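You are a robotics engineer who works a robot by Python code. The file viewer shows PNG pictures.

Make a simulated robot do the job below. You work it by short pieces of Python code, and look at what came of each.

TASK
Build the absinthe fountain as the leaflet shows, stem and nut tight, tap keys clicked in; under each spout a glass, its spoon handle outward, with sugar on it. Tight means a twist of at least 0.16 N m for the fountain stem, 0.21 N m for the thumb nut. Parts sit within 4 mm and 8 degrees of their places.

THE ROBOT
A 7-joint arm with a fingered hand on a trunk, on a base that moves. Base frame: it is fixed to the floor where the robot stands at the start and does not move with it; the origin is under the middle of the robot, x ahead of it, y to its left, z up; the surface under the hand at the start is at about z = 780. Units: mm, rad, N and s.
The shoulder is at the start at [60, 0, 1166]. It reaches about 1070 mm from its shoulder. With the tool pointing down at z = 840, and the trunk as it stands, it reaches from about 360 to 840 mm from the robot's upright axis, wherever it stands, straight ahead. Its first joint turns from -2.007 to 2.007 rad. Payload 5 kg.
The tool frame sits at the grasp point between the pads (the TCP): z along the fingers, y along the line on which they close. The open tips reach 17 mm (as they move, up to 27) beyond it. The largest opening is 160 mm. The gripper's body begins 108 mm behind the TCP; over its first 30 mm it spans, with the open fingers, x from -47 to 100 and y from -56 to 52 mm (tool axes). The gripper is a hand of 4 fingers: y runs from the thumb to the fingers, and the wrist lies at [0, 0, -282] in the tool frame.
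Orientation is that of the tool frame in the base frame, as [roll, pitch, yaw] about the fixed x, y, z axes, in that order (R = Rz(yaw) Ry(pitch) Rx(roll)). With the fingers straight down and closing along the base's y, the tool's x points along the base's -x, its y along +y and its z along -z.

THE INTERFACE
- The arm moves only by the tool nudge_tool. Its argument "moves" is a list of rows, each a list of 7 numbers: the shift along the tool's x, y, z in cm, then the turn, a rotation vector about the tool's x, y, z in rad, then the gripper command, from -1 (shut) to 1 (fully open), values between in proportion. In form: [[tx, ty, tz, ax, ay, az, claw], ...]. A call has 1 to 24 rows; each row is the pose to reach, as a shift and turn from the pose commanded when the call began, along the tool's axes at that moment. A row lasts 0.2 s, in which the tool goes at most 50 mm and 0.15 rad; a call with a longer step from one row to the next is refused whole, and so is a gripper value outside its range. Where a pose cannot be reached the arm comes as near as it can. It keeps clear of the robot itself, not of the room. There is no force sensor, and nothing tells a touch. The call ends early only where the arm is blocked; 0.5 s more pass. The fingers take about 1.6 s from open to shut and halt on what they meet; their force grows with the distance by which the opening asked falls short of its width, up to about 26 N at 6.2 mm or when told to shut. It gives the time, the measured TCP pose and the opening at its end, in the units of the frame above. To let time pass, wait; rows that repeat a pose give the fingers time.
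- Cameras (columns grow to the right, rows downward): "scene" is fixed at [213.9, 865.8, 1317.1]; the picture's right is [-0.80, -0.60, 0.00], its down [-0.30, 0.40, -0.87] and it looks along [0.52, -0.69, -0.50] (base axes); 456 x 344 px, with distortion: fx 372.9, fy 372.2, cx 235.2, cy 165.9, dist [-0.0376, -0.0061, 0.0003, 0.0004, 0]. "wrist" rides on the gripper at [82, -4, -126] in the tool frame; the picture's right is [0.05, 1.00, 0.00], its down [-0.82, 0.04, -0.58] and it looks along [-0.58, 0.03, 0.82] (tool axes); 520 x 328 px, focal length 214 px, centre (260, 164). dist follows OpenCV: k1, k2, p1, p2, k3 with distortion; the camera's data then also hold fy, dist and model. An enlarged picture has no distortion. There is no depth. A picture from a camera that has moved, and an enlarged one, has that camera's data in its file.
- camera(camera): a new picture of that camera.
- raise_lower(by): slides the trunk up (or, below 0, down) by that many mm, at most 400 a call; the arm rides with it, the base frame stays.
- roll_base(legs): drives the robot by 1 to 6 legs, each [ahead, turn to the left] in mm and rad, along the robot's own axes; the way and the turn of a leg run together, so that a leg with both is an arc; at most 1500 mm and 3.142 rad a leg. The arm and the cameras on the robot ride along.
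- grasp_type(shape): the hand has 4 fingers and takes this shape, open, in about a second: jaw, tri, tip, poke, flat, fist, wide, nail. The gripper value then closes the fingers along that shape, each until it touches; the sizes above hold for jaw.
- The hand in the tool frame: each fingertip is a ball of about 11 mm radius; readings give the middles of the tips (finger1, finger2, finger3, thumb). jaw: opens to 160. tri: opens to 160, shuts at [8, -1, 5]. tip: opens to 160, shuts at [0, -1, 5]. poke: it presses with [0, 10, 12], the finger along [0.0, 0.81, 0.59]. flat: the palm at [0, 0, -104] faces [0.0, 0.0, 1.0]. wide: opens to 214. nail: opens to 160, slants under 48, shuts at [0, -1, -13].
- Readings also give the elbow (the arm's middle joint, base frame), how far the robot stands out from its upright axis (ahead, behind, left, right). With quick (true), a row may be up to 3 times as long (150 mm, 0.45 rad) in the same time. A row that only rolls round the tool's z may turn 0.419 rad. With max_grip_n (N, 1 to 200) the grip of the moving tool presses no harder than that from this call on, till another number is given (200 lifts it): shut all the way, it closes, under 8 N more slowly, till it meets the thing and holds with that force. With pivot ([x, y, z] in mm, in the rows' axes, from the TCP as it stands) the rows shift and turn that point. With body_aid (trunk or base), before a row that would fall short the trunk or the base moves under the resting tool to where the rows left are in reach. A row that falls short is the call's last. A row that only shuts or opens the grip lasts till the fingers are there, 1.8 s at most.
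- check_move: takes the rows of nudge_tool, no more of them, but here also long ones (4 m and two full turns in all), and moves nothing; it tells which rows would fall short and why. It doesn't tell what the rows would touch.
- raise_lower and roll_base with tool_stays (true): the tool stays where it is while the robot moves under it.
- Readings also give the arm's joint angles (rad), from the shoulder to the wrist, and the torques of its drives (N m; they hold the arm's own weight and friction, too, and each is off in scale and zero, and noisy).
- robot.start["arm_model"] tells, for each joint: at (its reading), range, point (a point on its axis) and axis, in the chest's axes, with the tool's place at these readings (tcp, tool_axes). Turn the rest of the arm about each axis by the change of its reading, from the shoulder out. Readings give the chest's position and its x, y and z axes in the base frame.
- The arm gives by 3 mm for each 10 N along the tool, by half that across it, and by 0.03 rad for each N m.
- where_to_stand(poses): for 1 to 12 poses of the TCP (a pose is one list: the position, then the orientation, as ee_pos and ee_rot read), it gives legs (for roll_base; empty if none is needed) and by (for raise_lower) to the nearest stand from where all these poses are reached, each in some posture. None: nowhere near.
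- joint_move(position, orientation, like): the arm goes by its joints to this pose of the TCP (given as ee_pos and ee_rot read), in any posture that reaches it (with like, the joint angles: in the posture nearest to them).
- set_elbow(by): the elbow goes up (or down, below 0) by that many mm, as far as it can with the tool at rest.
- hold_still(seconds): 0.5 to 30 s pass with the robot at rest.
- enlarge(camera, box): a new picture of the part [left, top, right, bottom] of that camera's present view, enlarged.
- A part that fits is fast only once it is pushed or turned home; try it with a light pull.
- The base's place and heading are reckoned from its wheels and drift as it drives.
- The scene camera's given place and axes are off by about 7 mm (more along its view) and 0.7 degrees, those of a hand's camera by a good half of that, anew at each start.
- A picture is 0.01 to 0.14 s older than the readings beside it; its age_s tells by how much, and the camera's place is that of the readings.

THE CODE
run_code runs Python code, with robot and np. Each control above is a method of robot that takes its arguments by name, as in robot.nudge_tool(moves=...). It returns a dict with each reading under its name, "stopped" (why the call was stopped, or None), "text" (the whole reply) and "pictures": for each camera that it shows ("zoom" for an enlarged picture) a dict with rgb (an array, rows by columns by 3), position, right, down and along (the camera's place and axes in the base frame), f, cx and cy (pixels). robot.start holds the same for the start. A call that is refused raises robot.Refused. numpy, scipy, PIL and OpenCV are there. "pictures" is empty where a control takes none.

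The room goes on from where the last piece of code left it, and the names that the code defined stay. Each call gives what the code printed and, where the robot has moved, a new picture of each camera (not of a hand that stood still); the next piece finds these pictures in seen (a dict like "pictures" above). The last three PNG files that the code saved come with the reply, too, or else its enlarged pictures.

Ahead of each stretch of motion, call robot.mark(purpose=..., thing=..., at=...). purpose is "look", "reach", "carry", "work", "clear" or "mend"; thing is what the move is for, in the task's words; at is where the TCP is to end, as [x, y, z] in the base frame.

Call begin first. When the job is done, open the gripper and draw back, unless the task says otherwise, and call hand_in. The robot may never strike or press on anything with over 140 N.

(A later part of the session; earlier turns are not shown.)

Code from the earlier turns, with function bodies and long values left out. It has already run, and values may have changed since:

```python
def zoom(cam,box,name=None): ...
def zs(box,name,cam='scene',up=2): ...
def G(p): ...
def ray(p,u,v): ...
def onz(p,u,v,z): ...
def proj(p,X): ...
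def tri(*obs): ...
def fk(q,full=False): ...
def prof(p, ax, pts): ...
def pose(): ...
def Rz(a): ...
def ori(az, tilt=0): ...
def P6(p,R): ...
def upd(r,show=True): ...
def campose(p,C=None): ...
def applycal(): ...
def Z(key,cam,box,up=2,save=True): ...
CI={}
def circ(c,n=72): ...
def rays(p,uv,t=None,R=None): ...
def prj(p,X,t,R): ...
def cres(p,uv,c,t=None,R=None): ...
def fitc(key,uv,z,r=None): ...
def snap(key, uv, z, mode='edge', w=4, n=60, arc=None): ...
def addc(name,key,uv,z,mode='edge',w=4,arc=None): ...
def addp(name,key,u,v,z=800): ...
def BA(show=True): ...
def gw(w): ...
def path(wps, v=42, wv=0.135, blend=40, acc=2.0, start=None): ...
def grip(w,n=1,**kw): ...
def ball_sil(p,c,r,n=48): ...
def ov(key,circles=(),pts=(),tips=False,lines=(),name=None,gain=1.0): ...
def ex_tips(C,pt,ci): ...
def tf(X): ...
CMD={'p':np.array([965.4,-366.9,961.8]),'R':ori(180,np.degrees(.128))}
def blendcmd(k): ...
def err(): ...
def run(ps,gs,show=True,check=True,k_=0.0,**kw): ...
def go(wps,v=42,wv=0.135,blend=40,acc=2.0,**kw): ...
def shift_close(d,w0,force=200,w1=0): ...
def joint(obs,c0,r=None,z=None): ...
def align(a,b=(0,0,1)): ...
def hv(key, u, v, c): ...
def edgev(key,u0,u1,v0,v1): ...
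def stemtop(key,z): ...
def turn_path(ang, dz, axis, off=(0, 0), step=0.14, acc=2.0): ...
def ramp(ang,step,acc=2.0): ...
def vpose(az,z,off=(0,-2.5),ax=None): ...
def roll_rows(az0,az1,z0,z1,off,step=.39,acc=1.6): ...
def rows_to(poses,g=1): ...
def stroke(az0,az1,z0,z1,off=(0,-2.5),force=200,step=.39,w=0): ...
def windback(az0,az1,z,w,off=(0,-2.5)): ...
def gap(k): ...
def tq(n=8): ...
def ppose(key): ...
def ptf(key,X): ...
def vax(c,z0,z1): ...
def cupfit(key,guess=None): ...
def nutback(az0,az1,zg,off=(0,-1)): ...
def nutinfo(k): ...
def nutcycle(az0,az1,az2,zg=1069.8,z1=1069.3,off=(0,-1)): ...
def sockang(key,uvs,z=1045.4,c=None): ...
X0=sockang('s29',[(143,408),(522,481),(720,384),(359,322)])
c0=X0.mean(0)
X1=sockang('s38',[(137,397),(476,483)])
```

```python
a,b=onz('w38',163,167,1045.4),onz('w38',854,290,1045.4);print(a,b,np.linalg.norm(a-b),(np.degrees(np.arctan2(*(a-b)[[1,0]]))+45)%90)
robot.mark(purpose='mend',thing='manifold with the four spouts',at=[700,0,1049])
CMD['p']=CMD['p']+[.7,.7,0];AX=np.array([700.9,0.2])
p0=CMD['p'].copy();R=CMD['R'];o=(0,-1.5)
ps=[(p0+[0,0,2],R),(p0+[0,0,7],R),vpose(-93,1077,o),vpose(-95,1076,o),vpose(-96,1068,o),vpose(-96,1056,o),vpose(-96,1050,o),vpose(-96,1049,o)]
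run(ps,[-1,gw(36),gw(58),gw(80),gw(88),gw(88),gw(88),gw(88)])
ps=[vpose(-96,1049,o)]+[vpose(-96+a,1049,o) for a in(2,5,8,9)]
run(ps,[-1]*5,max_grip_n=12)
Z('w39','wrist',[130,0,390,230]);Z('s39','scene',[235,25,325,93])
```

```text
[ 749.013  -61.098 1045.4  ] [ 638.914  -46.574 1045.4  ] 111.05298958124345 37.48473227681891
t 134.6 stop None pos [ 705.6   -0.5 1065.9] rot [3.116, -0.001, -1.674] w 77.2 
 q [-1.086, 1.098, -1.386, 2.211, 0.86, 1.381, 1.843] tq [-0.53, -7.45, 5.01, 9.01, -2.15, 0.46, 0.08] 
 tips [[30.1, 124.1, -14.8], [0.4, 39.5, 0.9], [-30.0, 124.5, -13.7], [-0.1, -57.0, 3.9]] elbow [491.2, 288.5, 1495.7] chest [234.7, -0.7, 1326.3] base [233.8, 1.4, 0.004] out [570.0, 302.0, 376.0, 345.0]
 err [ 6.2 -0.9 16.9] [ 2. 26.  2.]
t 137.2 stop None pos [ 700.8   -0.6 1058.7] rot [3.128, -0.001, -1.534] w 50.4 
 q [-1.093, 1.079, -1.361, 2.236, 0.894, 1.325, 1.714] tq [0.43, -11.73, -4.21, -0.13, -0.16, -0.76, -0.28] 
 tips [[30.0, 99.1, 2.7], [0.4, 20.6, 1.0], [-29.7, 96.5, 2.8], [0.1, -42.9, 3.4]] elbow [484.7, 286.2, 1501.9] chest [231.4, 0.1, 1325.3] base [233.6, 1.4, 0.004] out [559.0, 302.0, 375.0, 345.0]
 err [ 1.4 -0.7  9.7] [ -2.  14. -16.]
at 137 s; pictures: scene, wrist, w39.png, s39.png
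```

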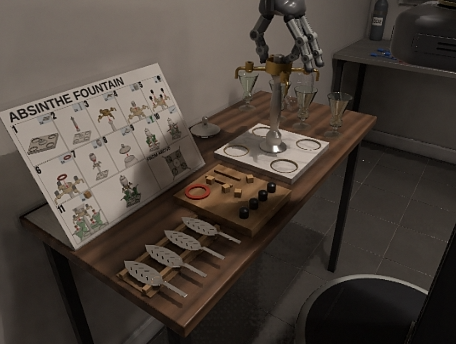

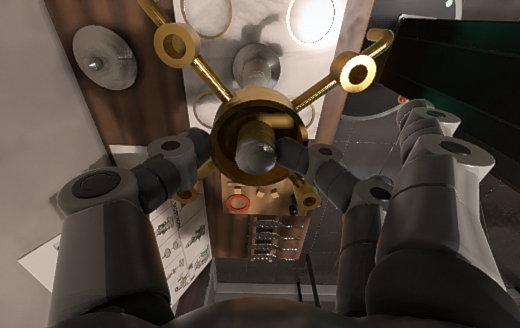

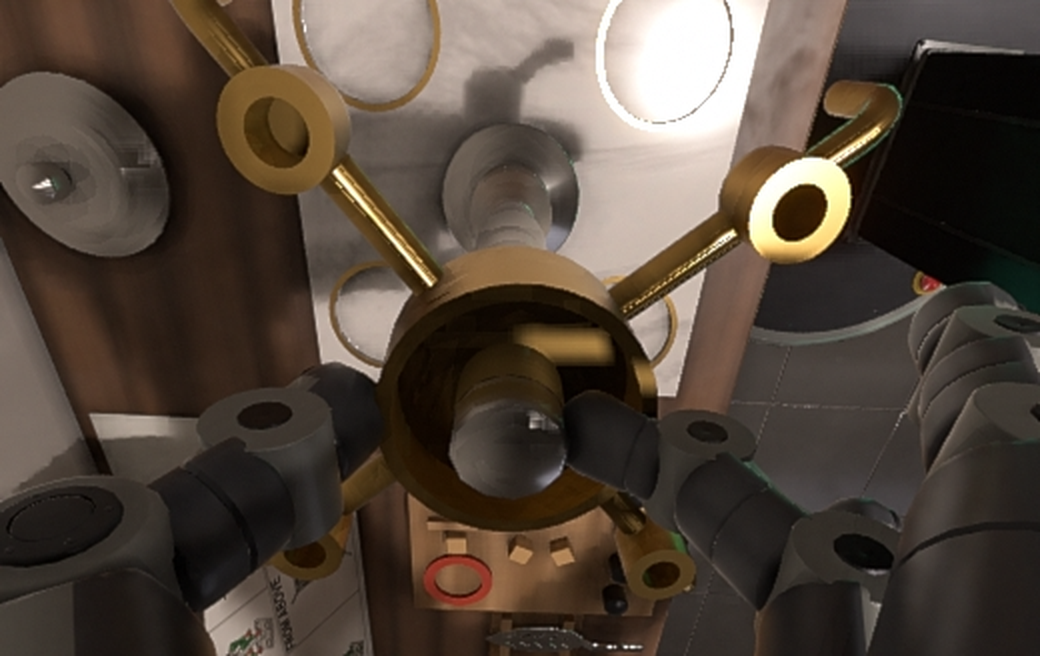

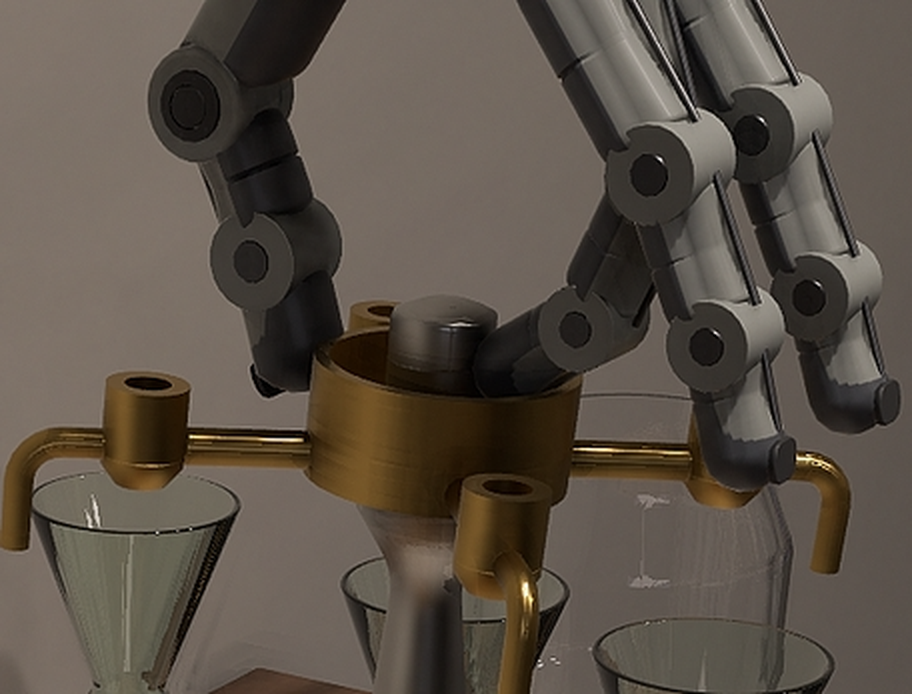

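```python
robot.mark(purpose='mend',thing='manifold with the four spouts',at=[700,0,1082])
ps=[vpose(-87,z,o) for z in(1058,1065,1072,1078,1082,1082,1082)]
run(ps,[gw(w) for w in(56,60,70,80,90,92,92)],max_grip_n=200)
Z('w40','wrist',[130,0,390,230]);Z('s40','scene',[235,25,325,93]);Z('s40b','scene',[210,110,335,195])
for n in ['rFR','rFL','rBL','rBR']: print(snap('s40b',CI[n],CI[n][2],'gold',8)[1],snap('s_base',CI[n],CI[n][2],'gold',8)[1])
```

```text
t 139.1 stop None pos [ 700.1   -0.  1081. ] rot [-3.137, -0.003, -1.521] w 92.1 
 q [-1.126, 1.037, -1.417, 2.25, 0.843, 1.335, 1.716] tq [0.03, -15.3, -10.83, -4.31, -0.01, -0.09, 0.13] 
 tips [[29.3, 124.2, -13.4], [0.2, 56.8, 6.6], [-29.7, 125.2, -14.9], [-0.2, -59.4, 4.2]] elbow [474.1, 283.3, 1517.1] chest [232.4, -0.8, 1326.1] base [233.6, 1.4, 0.004] out [563.0, 302.0, 373.0, 345.0]
 err [ 0.7 -0.1 -1. ] [-3. -5. -3.]
[624.317 -80.173 798.912  35.638] [624.472 -80.538 798.912  35.647]
[619.417  75.37  798.87   35.669] [619.527  75.055 798.87   35.667]
[775.187  80.335 799.017  35.545] [775.348  79.895 799.017  35.639]
[780.176 -75.531 798.927  35.65 ] [780.429 -75.915 798.927  35.595]
at 139 s; pictures: scene, wrist, w40.png, s40.png, s40b.png
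```

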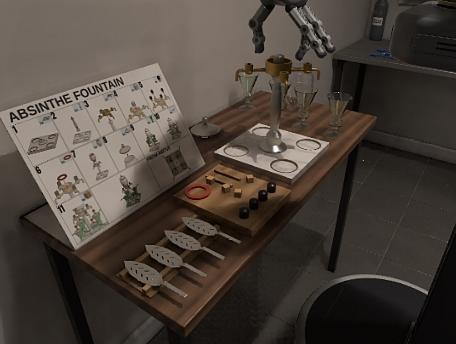

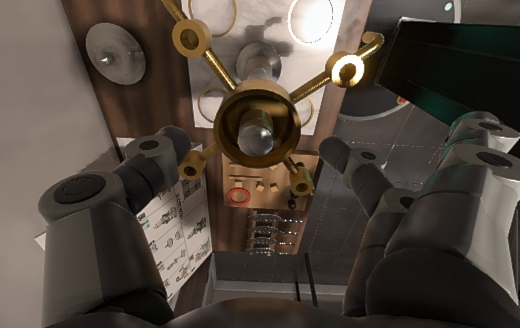

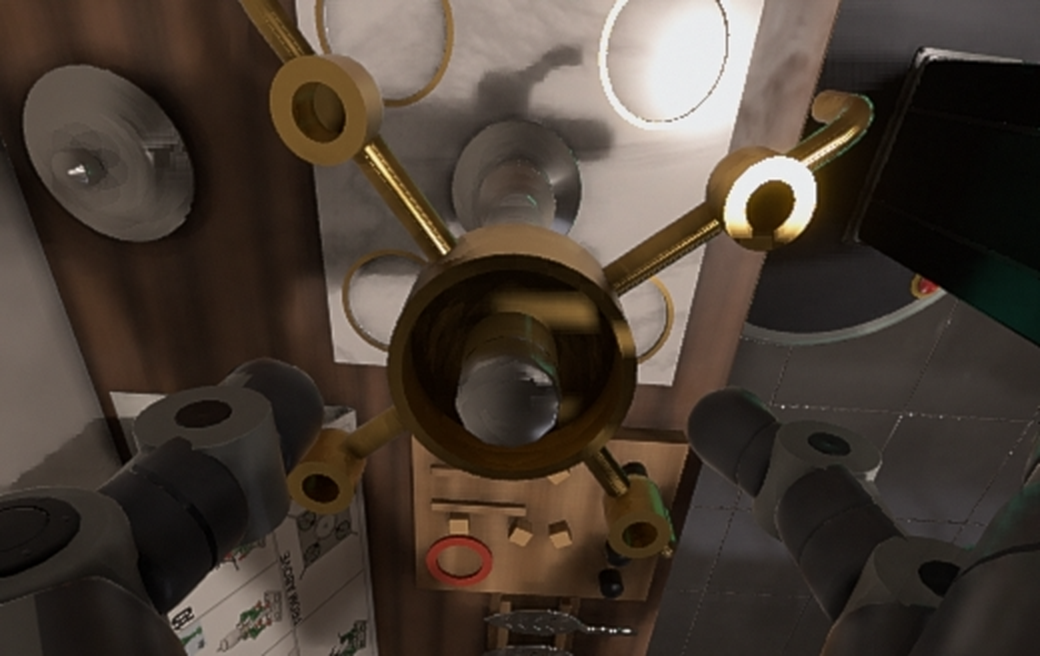

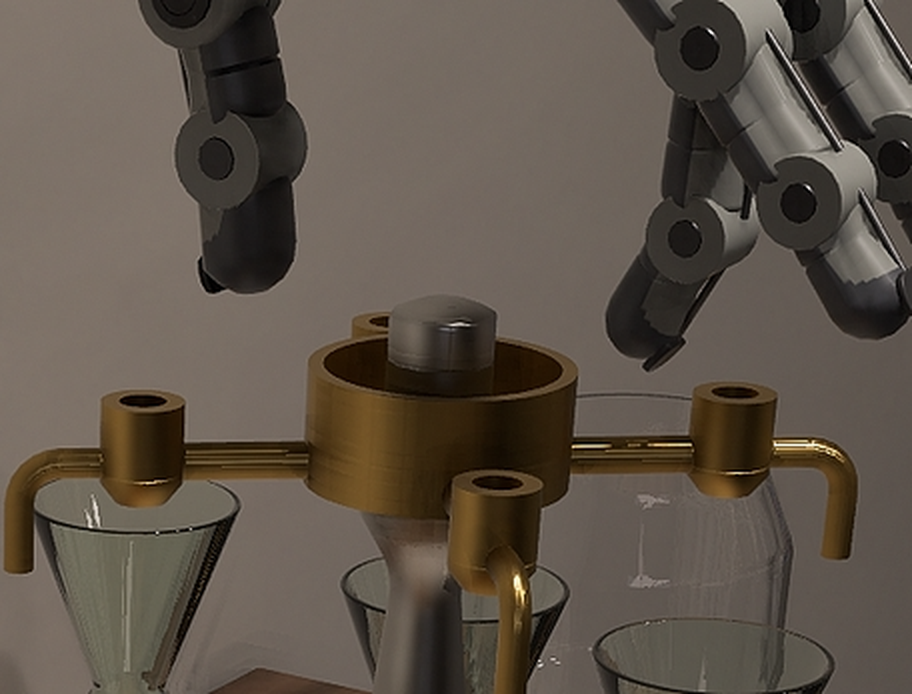

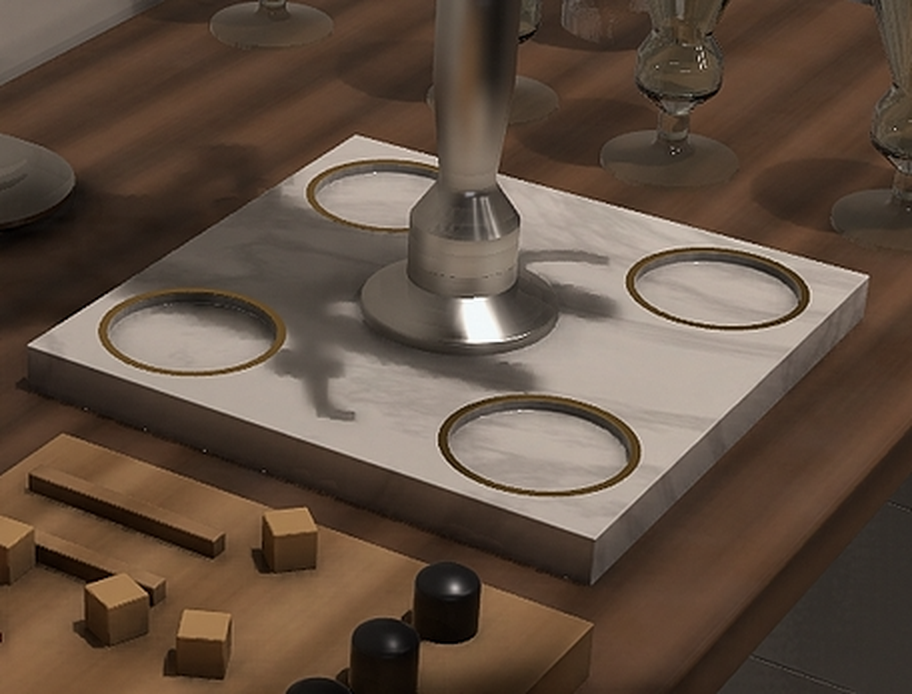

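```python
def mang(key,uvs,z=1045.4):
    X=np.array([onz(key,*uv,z) for uv in uvs]);c=X.mean(0);a=np.degrees(np.arctan2(*(X-c)[:,[1,0]].T))%90;print(c,a,a.mean(),np.linalg.norm((X-c)[:,:2],axis=1));return X,a.mean()
X,a=mang('w40',[(318,110),(771,204),(320,487),(639,535)])
A,B=onz('w40',334,362,798.9),onz('w40',671,384,798.9);print('plate edge',np.degrees(np.arctan2(*(A-B)[[1,0]])))
ps=[vpose(az,z,o) for az,z in((-88,1077),(-90,1068),(-92,1058),(-93,1051),(-93,1049))]
run(ps,[gw(92)]*5)
```

```text
[ 699.516   -0.569 1045.4  ] [40.41  40.422 40.263 40.111] 40.30150919659107 [78.693 78.795 78.384 78.912]
plate edge 1.8933979646209151
t 140.5 stop None pos [ 700.     0.7 1049.2] rot [3.141, -0.004, -1.625] w 92.2 
 q [-1.098, 1.107, -1.356, 2.253, 0.942, 1.325, 1.777] tq [-0.33, -16.53, -11.31, -3.75, -0.06, -0.07, 0.14] 
 tips [[30.1, 125.4, -15.2], [0.2, 56.8, 6.6], [-29.7, 125.2, -14.9], [-0.2, -59.4, 4.2]] elbow [487.5, 292.8, 1491.9] chest [232.4, -0.7, 1326.1] base [233.6, 1.4, 0.004] out [563.0, 302.0, 380.0, 345.0]
 err [0.6 0.4 0.2] [-4.  1. -2.]
at 141 s; pictures: scene, wrist
```

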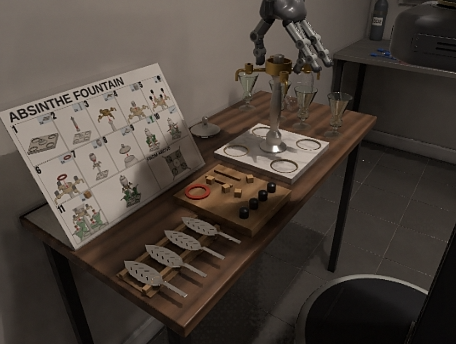

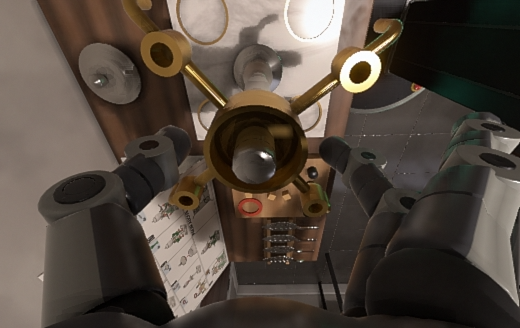

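```python
ps=[vpose(-93,1049,o)]+[vpose(-93+a,1049,o) for a in(2,5,7.2)]
run(ps,[-1]*4,max_grip_n=12)
Z('w41','wrist',[130,0,390,230]);Z('s41','scene',[235,25,325,93])
```

```text
t 143.0 stop None pos [ 699.4   -0.7 1048.8] rot [-3.138, -0.001, -1.498] w 64.3 
 q [-1.089, 1.079, -1.34, 2.257, 0.942, 1.29, 1.663] tq [0.42, -15.91, -11.9, -3.85, -0.26, -0.2, 0.19] 
 tips [[29.7, 98.9, 3.2], [-0.1, 41.9, 5.2], [-30.2, 99.7, 3.2], [-0.1, -44.5, 3.5]] elbow [488.8, 286.7, 1500.8] chest [232.6, -0.7, 1326.1] base [233.6, 1.4, 0.004] out [558.0, 302.0, 374.0, 345.0]
 err [-0.  -0.8 -0.2] [-1. -4. -1.]
at 143 s; pictures: scene, wrist, w41.png, s41.png
```

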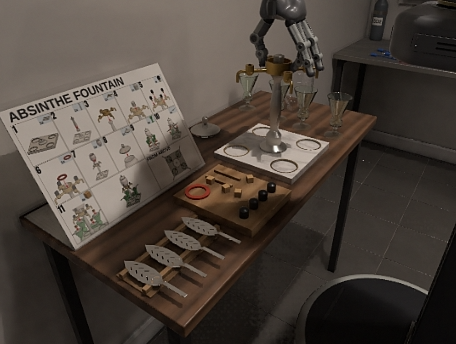

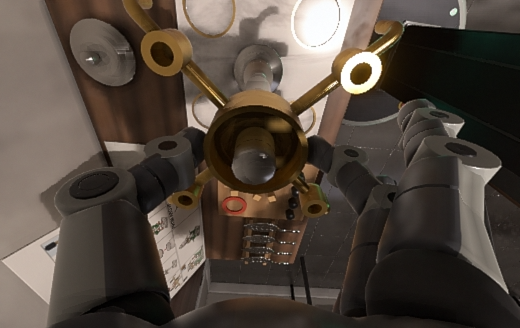

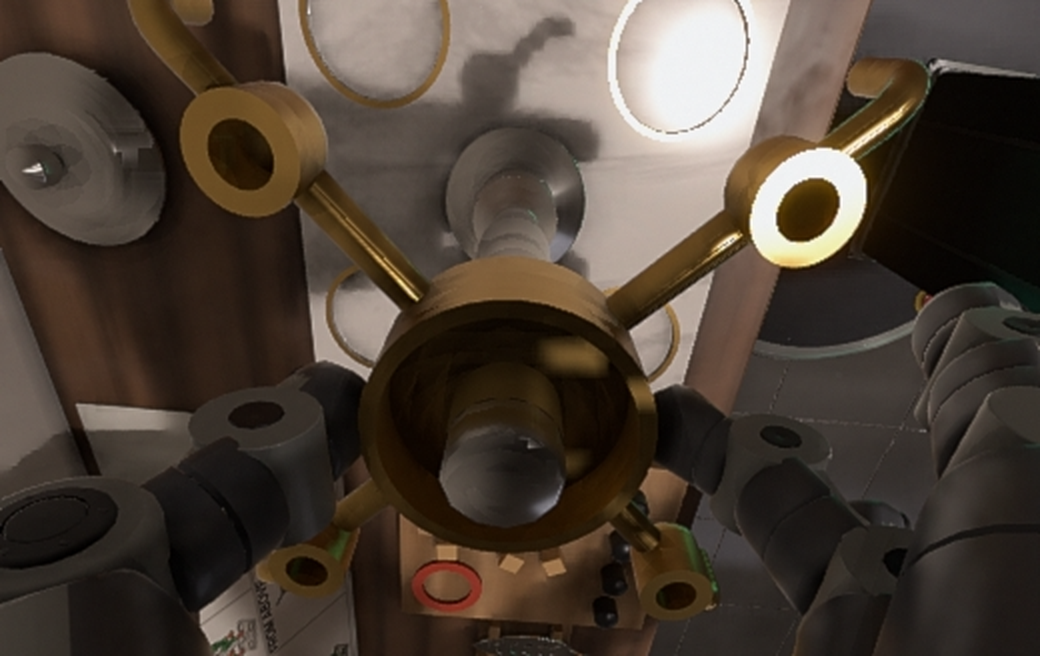

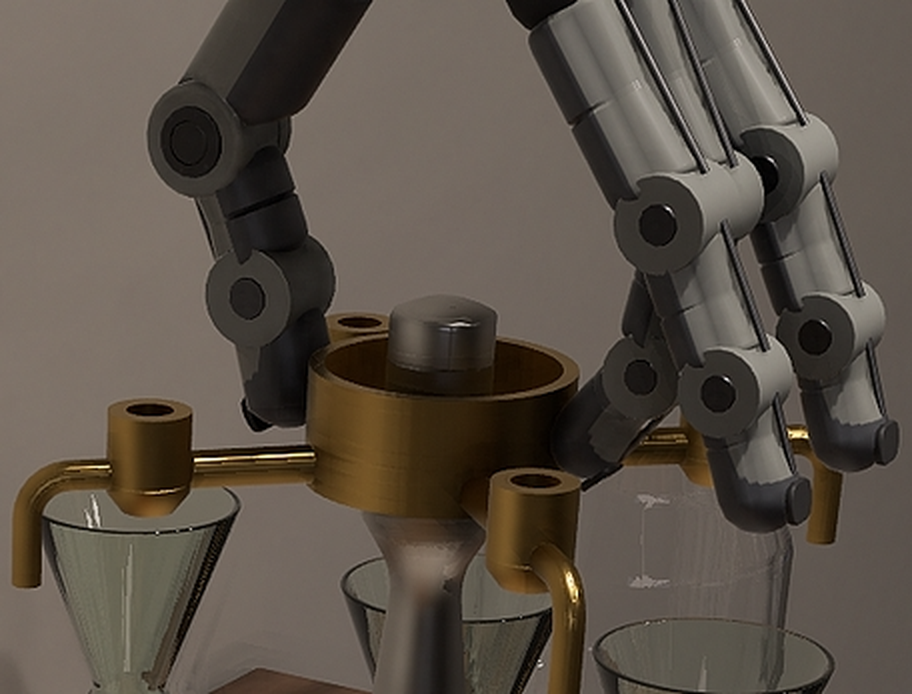

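```python
mang('w41',[(240,153),(808,209),(306,571),(675,595)])
p0=CMD['p']+[1.4,.8,0];R=CMD['R']
run([(p0,R),(p0,R),(p0+[0,0,10],R),(p0+[0,0,25],R)],[-1,gw(84),gw(84),gw(84)],show=False,max_grip_n=200)
robot.mark(purpose='work',thing='thumb nut',at=[700,0,1069.5])
off=(0,-1);AX=np.array([700.8,0.1])
rr=roll_rows(-85.8,239,1083,1080,off);ps=rr+[vpose(239,1076,off)]
gs=[gw(w) for w in np.interp(np.arange(len(ps)),[0,2,10,len(ps)-1],[84,80,38,33])]
run(ps,gs)
Z('w42','wrist',[130,0,390,230]);Z('s42','scene',[235,25,325,93])
```

```text
[ 699.064   -1.012 1045.4  ] [47.262 47.177 47.335 47.192] 47.241811404922004 [78.369 78.507 78.411 78.152]
t 149.2 stop None pos [ 700.6    0.8 1075.5] rot [-3.137, 0.002, -2.11] w 33.0 
 q [-0.101, 0.356, -0.108, 2.25, -0.084, 0.621, -2.826] tq [-0.3, -16.45, -0.81, -8.05, 0.18, 0.05, 0.22] 
 tips [[30.2, 124.8, -14.0], [0.0, 26.7, 5.8], [-29.9, 118.7, -9.9], [0.5, -29.4, 3.6]] elbow [465.3, 16.9, 1677.2] chest [232.2, -1.7, 1326.5] base [233.6, 1.4, 0.004] out [546.0, 302.0, 345.0, 345.0]
 err [ 0.7  0.2 -0.5] [-1. -5.  2.]
at 149 s; pictures: scene, wrist, w42.png, s42.png
```

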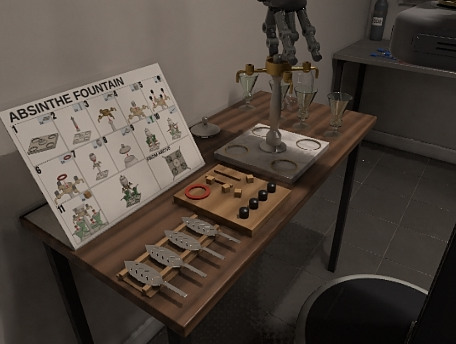

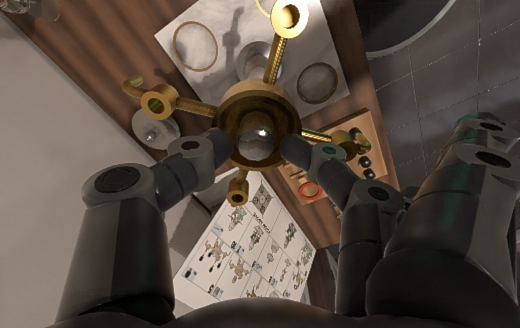

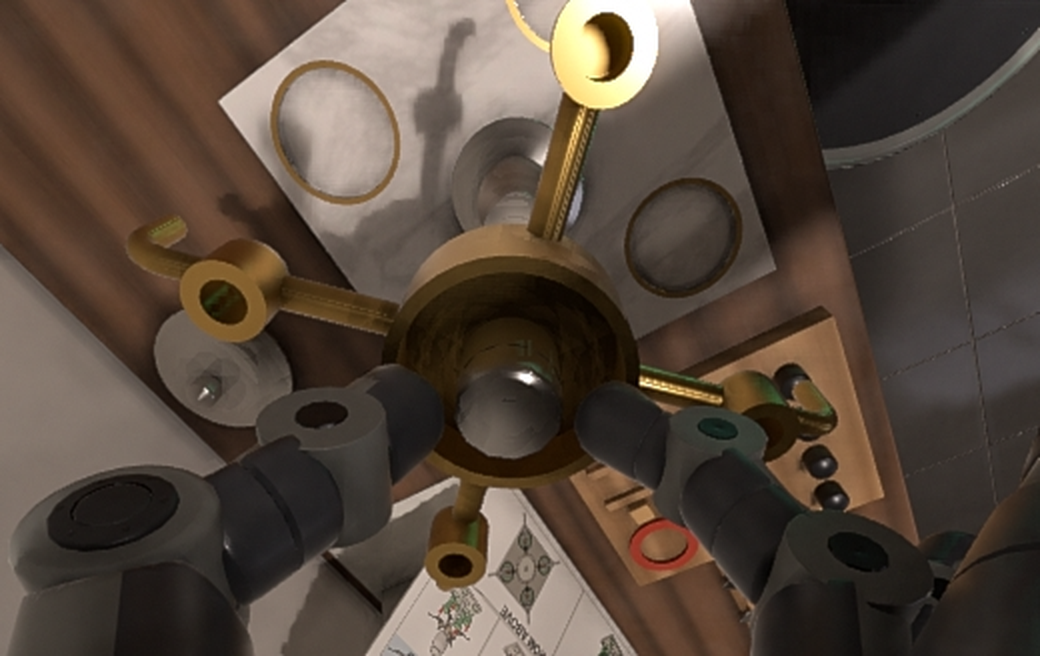

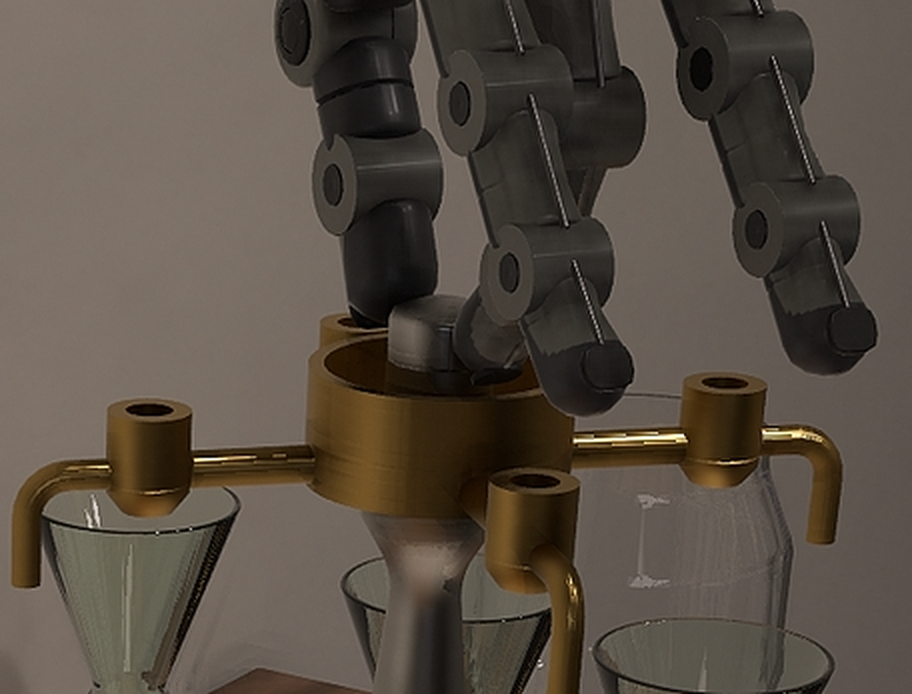

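```python
def nutstroke(az1,az2,zg=1069.8,z1=1069.3,off=(0,-1),step=.39):
    ps=[vpose(az1,1072.5,off),vpose(az1,zg,off),vpose(az1,zg,off)]+roll_rows(az1,az2,zg,z1,off,step)
    run(ps,[gw(29.5),gw(26)]+[-1]*(len(ps)-2))
nutstroke(239,-61);nutinfo('43');print(edgev('s43n',420,445,265,445))
```

```text
t 153.7 stop None pos [ 700.9   -1.  1069.9] rot [-3.14, -0.005, -1.074] w 25.0 
 q [-1.086, 0.944, -1.321, 2.25, 0.845, 1.189, 1.349] tq [0.33, -15.71, -9.86, -5.71, 0.14, 0.05, 0.1] 
 tips [[29.6, 94.7, 4.0], [0.6, 20.1, 5.2], [-29.4, 94.8, 3.8], [-0.2, -23.9, 3.8]] elbow [479.2, 263.3, 1544.6] chest [232.2, -1.4, 1326.3] base [233.6, 1.4, 0.004] out [544.0, 302.0, 351.0, 345.0]
 err [ 1.  -0.6  0.6] [-4. -4. -9.]
[(293, -10), (318, -6), (335, -5), (343, -16), (347, 5), (350, -8), (353, 31), (358, -23), (428, -5), (441, -7)]
at 154 s; pictures: scene, wrist, s43.png, s43n.png
```

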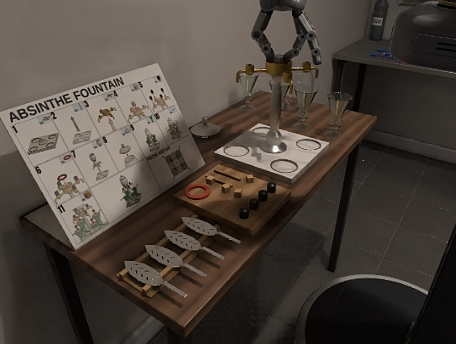

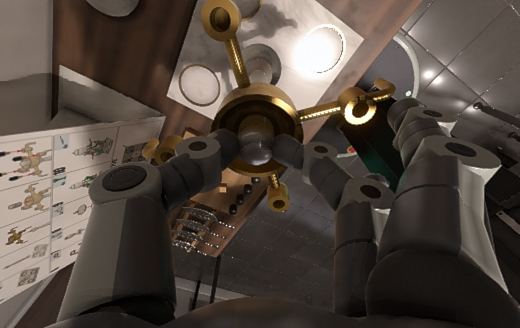

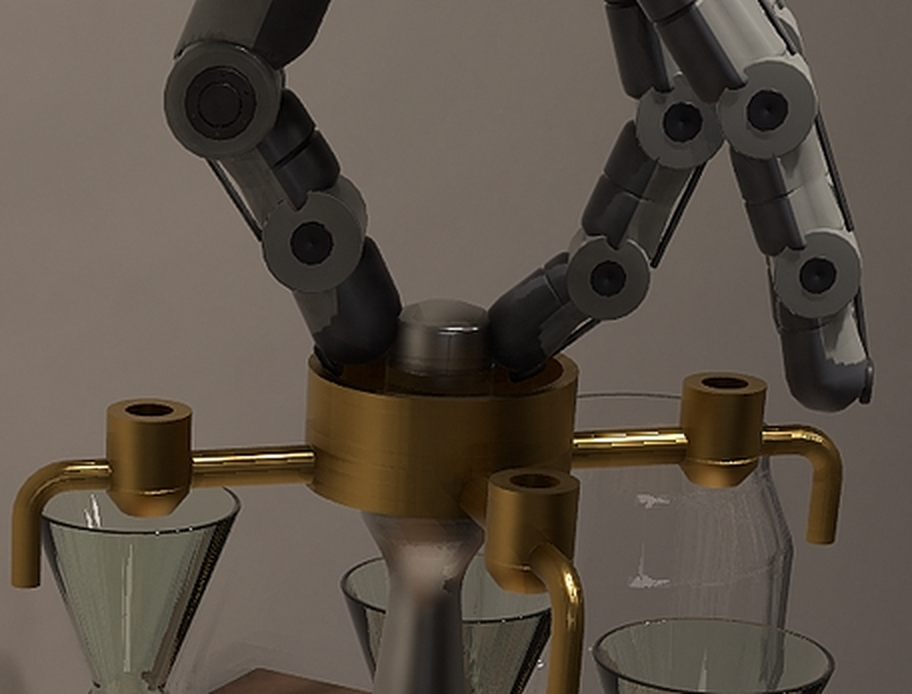

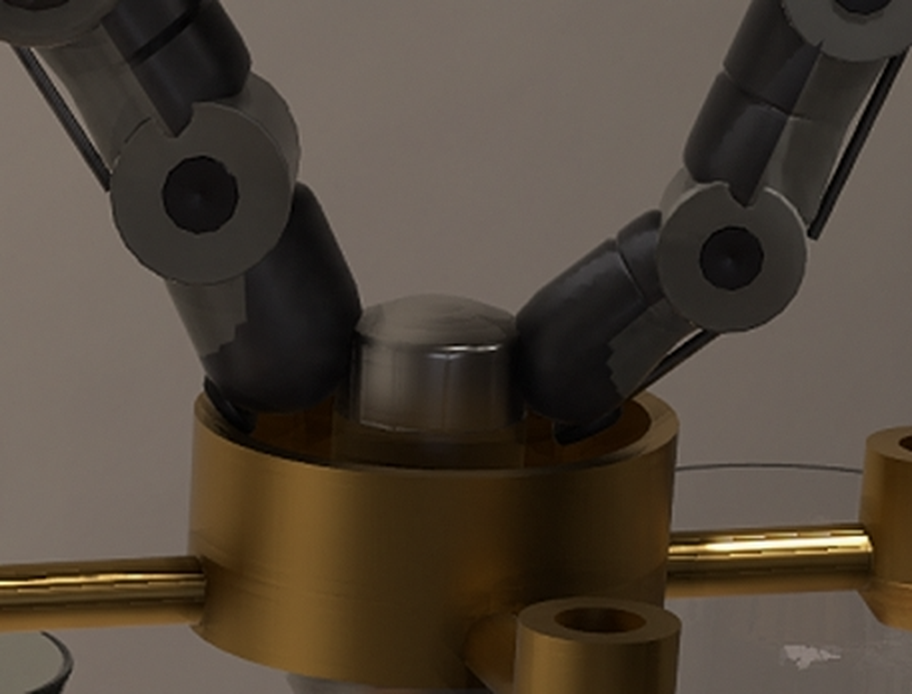

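```python
ps=roll_rows(-61,-136,1069.3,1069.0,off);run(ps,[-1]*len(ps))
Z('s44n','scene',[255,38,305,76]);Z('w44','wrist',[200,100,320,190])
```

```text
t 155.0 stop None pos [ 700.4    0.5 1070.1] rot [-3.136, -0.002, -2.379] w 25.0 
 q [-1.143, 1.236, -1.485, 2.25, 0.904, 1.539, 2.436] tq [-0.11, -16.9, -11.27, -3.48, 0.2, 0.38, -0.02] 
 tips [[29.6, 94.7, 4.0], [0.6, 20.1, 5.2], [-29.4, 94.8, 3.8], [-0.2, -23.9, 3.8]] elbow [479.1, 315.7, 1450.9] chest [232.5, -1.6, 1326.3] base [233.6, 1.4, 0.004] out [533.0, 302.0, 400.0, 345.0]
 err [ 0.3 -0.3  1.1] [-5. -2. -5.]
at 155 s; pictures: scene, wrist, s44n.png, w44.png
```

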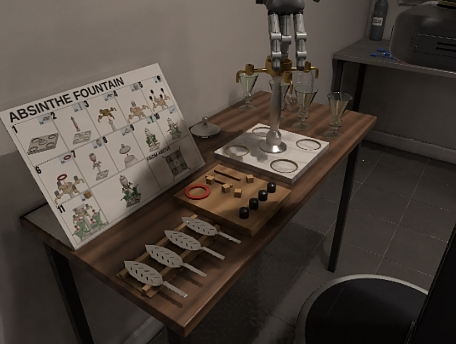

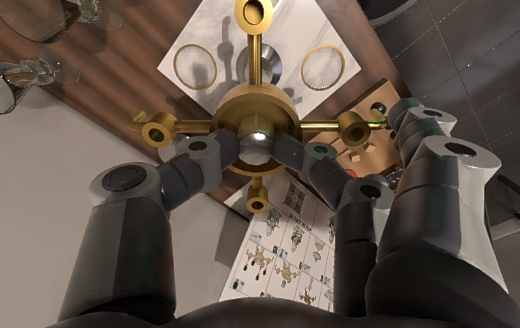

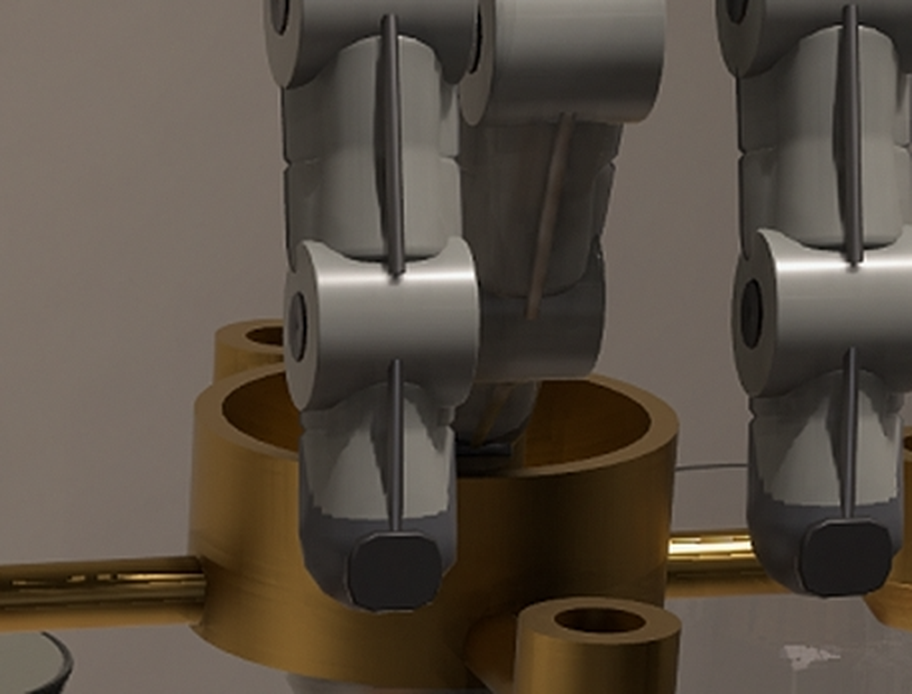

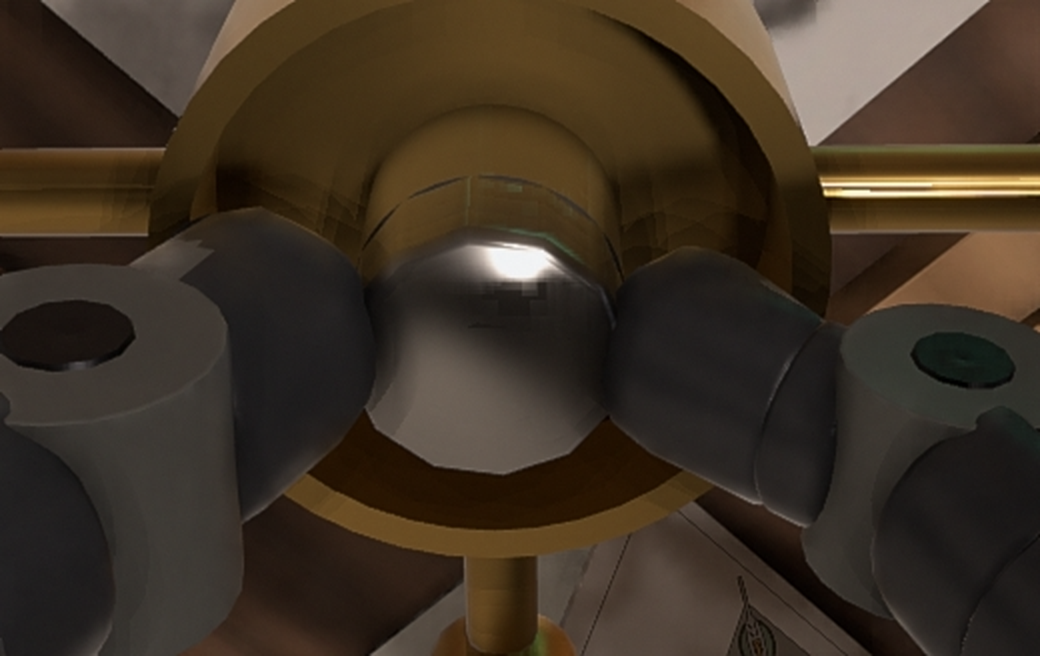

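```python
def nutback(az0,az1,off=(0,-1)):
    p0=CMD['p'].copy();R=CMD['R']
    ps=[(p0+[0,0,2],R),(p0*[1,1,0]+[0,0,1076],R),vpose(az0,1079,off)]+roll_rows(az0,az1,1079,1078,off)+[vpose(az1,1075,off)]
    run(ps,[-1,gw(32)]+[gw(38)]*(len(ps)-3)+[gw(33)],show=False)
nutback(-136,212.4);nutstroke(212.4,119,1069.0,1068.7,step=.3)
Z('s45n','scene',[255,38,305,76]);Z('w45','wrist',[200,100,320,190]);print(edgev('s45n',420,445,265,445))
```

```text
t 162.7 stop None pos [ 701.4   -1.5 1069.1] rot [3.141, -0.002, 2.074] w 27.7 
 q [-0.559, 0.449, -0.62, 2.243, 0.307, 0.672, -1.101] tq [-1.39, -18.08, -2.52, -8.96, 0.64, -0.2, 0.15] 
 tips [[29.6, 94.8, 3.9], [0.6, 20.0, 5.0], [-29.7, 107.1, -1.2], [-0.8, -23.1, 3.1]] elbow [474.6, 80.4, 1659.8] chest [232.1, -1.5, 1327.0] base [233.5, 1.4, 0.004] out [595.0, 302.0, 345.0, 345.0]
 err [-0.3 -2.1  0.4] [ 2.  0. -3.]
[(298, -11), (322, -5), (334, 5), (338, -5), (346, -12), (350, 6), (353, -15), (357, 35), (362, -28), (431, -10), (442, -10)]
at 163 s; pictures: scene, wrist, s45n.png, w45.png
```

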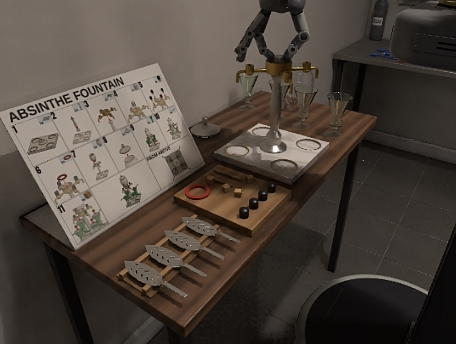

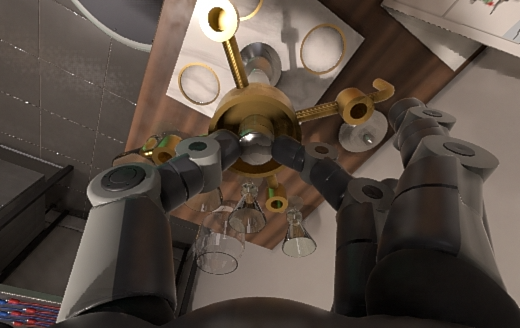

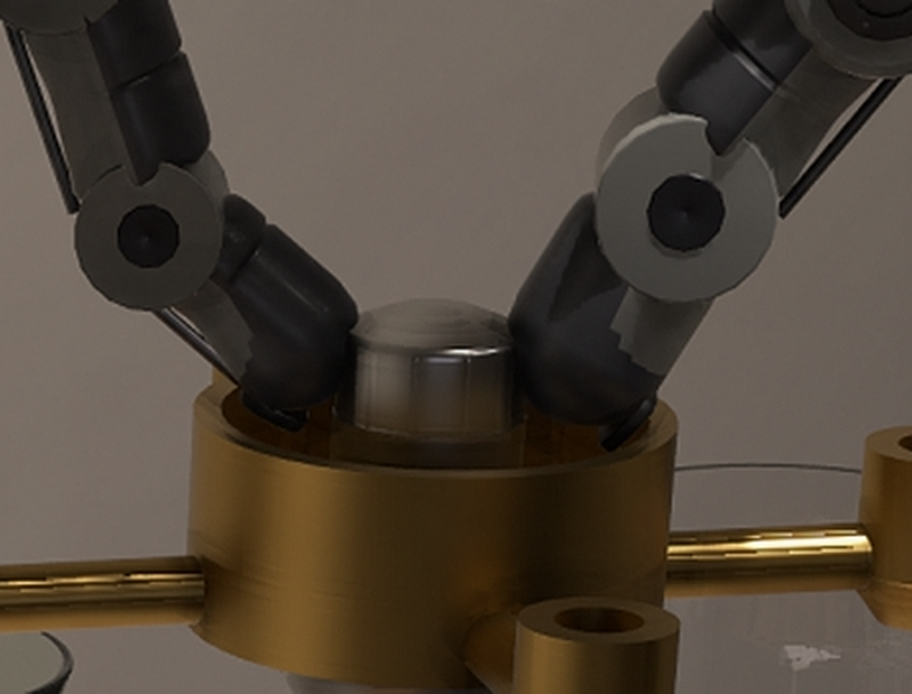

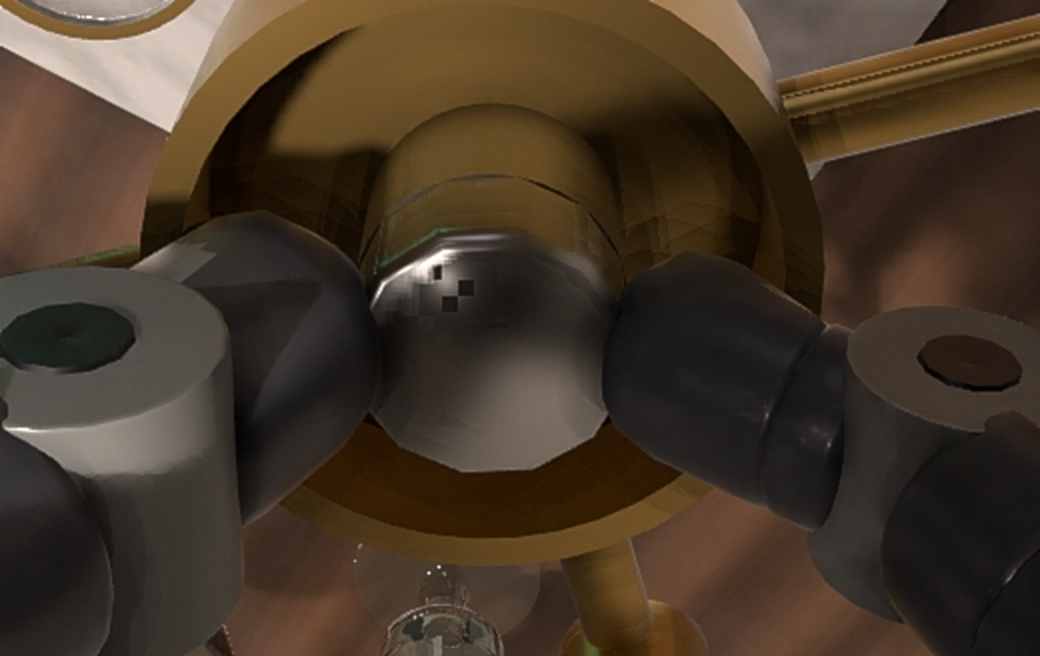

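```python
AZ={'a':119}
def nutmore(d,k,z=1068.6):
    ps=roll_rows(AZ['a'],AZ['a']-d,CMD['p'][2],z,off,step=.22);run(ps,[-1]*len(ps));AZ['a']-=d
    Z('w'+k,'wrist',[200,100,320,190]);Z('s'+k,'scene',[235,25,325,93])
nutmore(45,'46')
```

```text
t 164.2 stop None pos [ 701.7   -0.3 1069.5] rot [3.136, -0.001, 1.288] w 27.6 
 q [-0.735, 0.518, -0.826, 2.248, 0.475, 0.73, -0.492] tq [0.69, -16.02, -5.86, -8.83, 0.42, -0.53, 0.26] 
 tips [[29.6, 94.8, 3.9], [0.6, 20.0, 5.0], [-29.7, 107.1, -1.2], [-0.8, -23.1, 3.1]] elbow [472.8, 120.4, 1653.8] chest [232.5, 0.6, 1326.9] base [233.6, 1.4, 0.004] out [584.0, 302.0, 345.0, 345.0]
 err [-0.1 -0.1  0.9] [-1. -6. -4.]
at 164 s; pictures: scene, wrist, w46.png, s46.png
```

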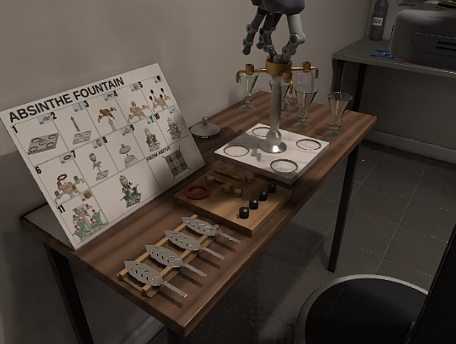

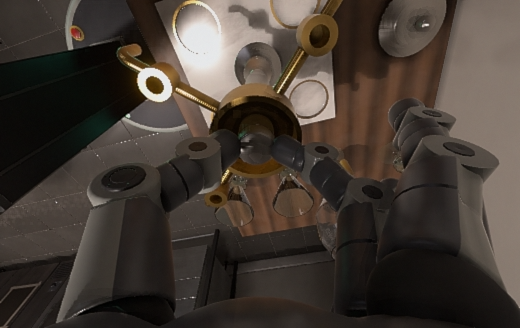

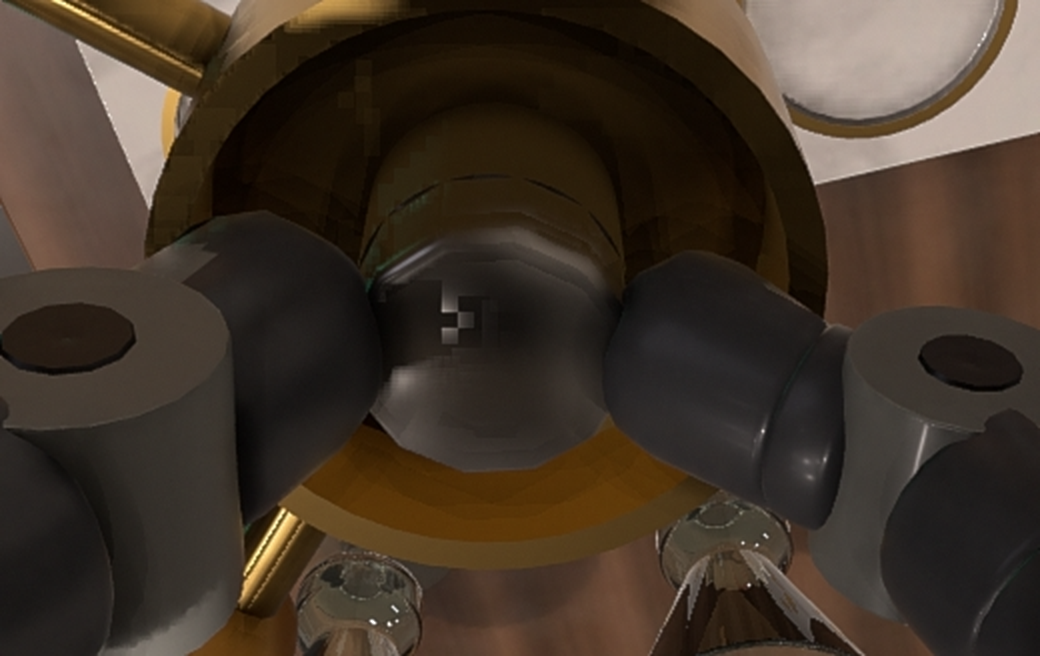

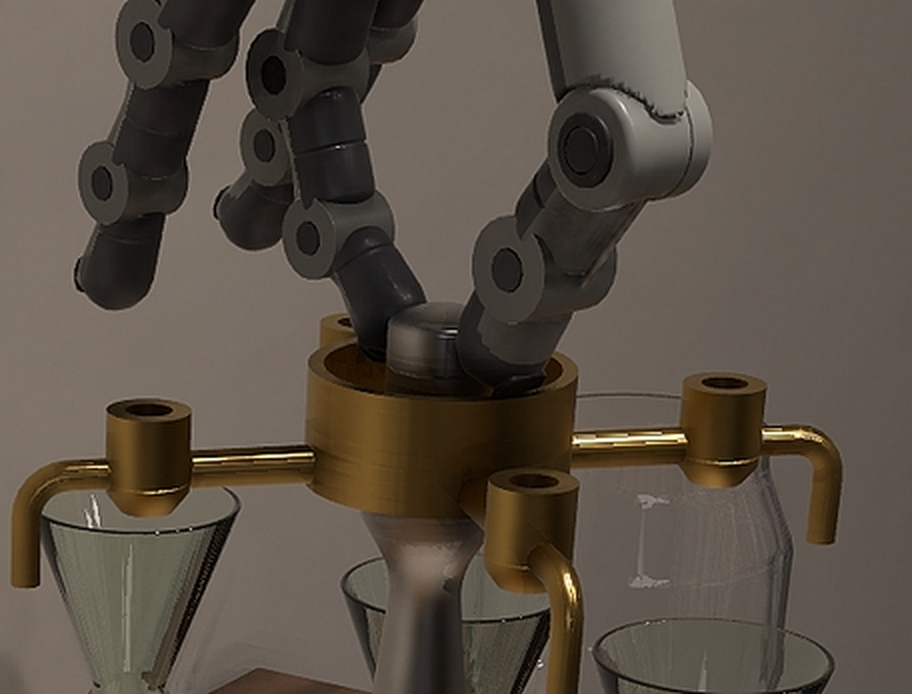

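```python
nutmore(45,'47',1068.4)
```

```text
t 165.8 stop None pos [ 701.2   -0.4 1069.3] rot [3.136, -0.004, 0.511] w 27.6 
 q [-0.887, 0.623, -1.016, 2.25, 0.627, 0.836, 0.108] tq [0.07, -15.04, -7.51, -7.08, 0.49, 0.04, 0.4] 
 tips [[29.6, 94.8, 3.9], [0.6, 20.0, 5.0], [-29.7, 107.1, -1.2], [-0.8, -23.1, 3.1]] elbow [474.5, 165.8, 1626.9] chest [232.3, -1.8, 1326.2] base [233.6, 1.4, 0.004] out [563.0, 302.0, 345.0, 345.0]
 err [-0.1  0.4  0.9] [-3. -6.  5.]
at 166 s; pictures: scene, wrist, w47.png, s47.png
```

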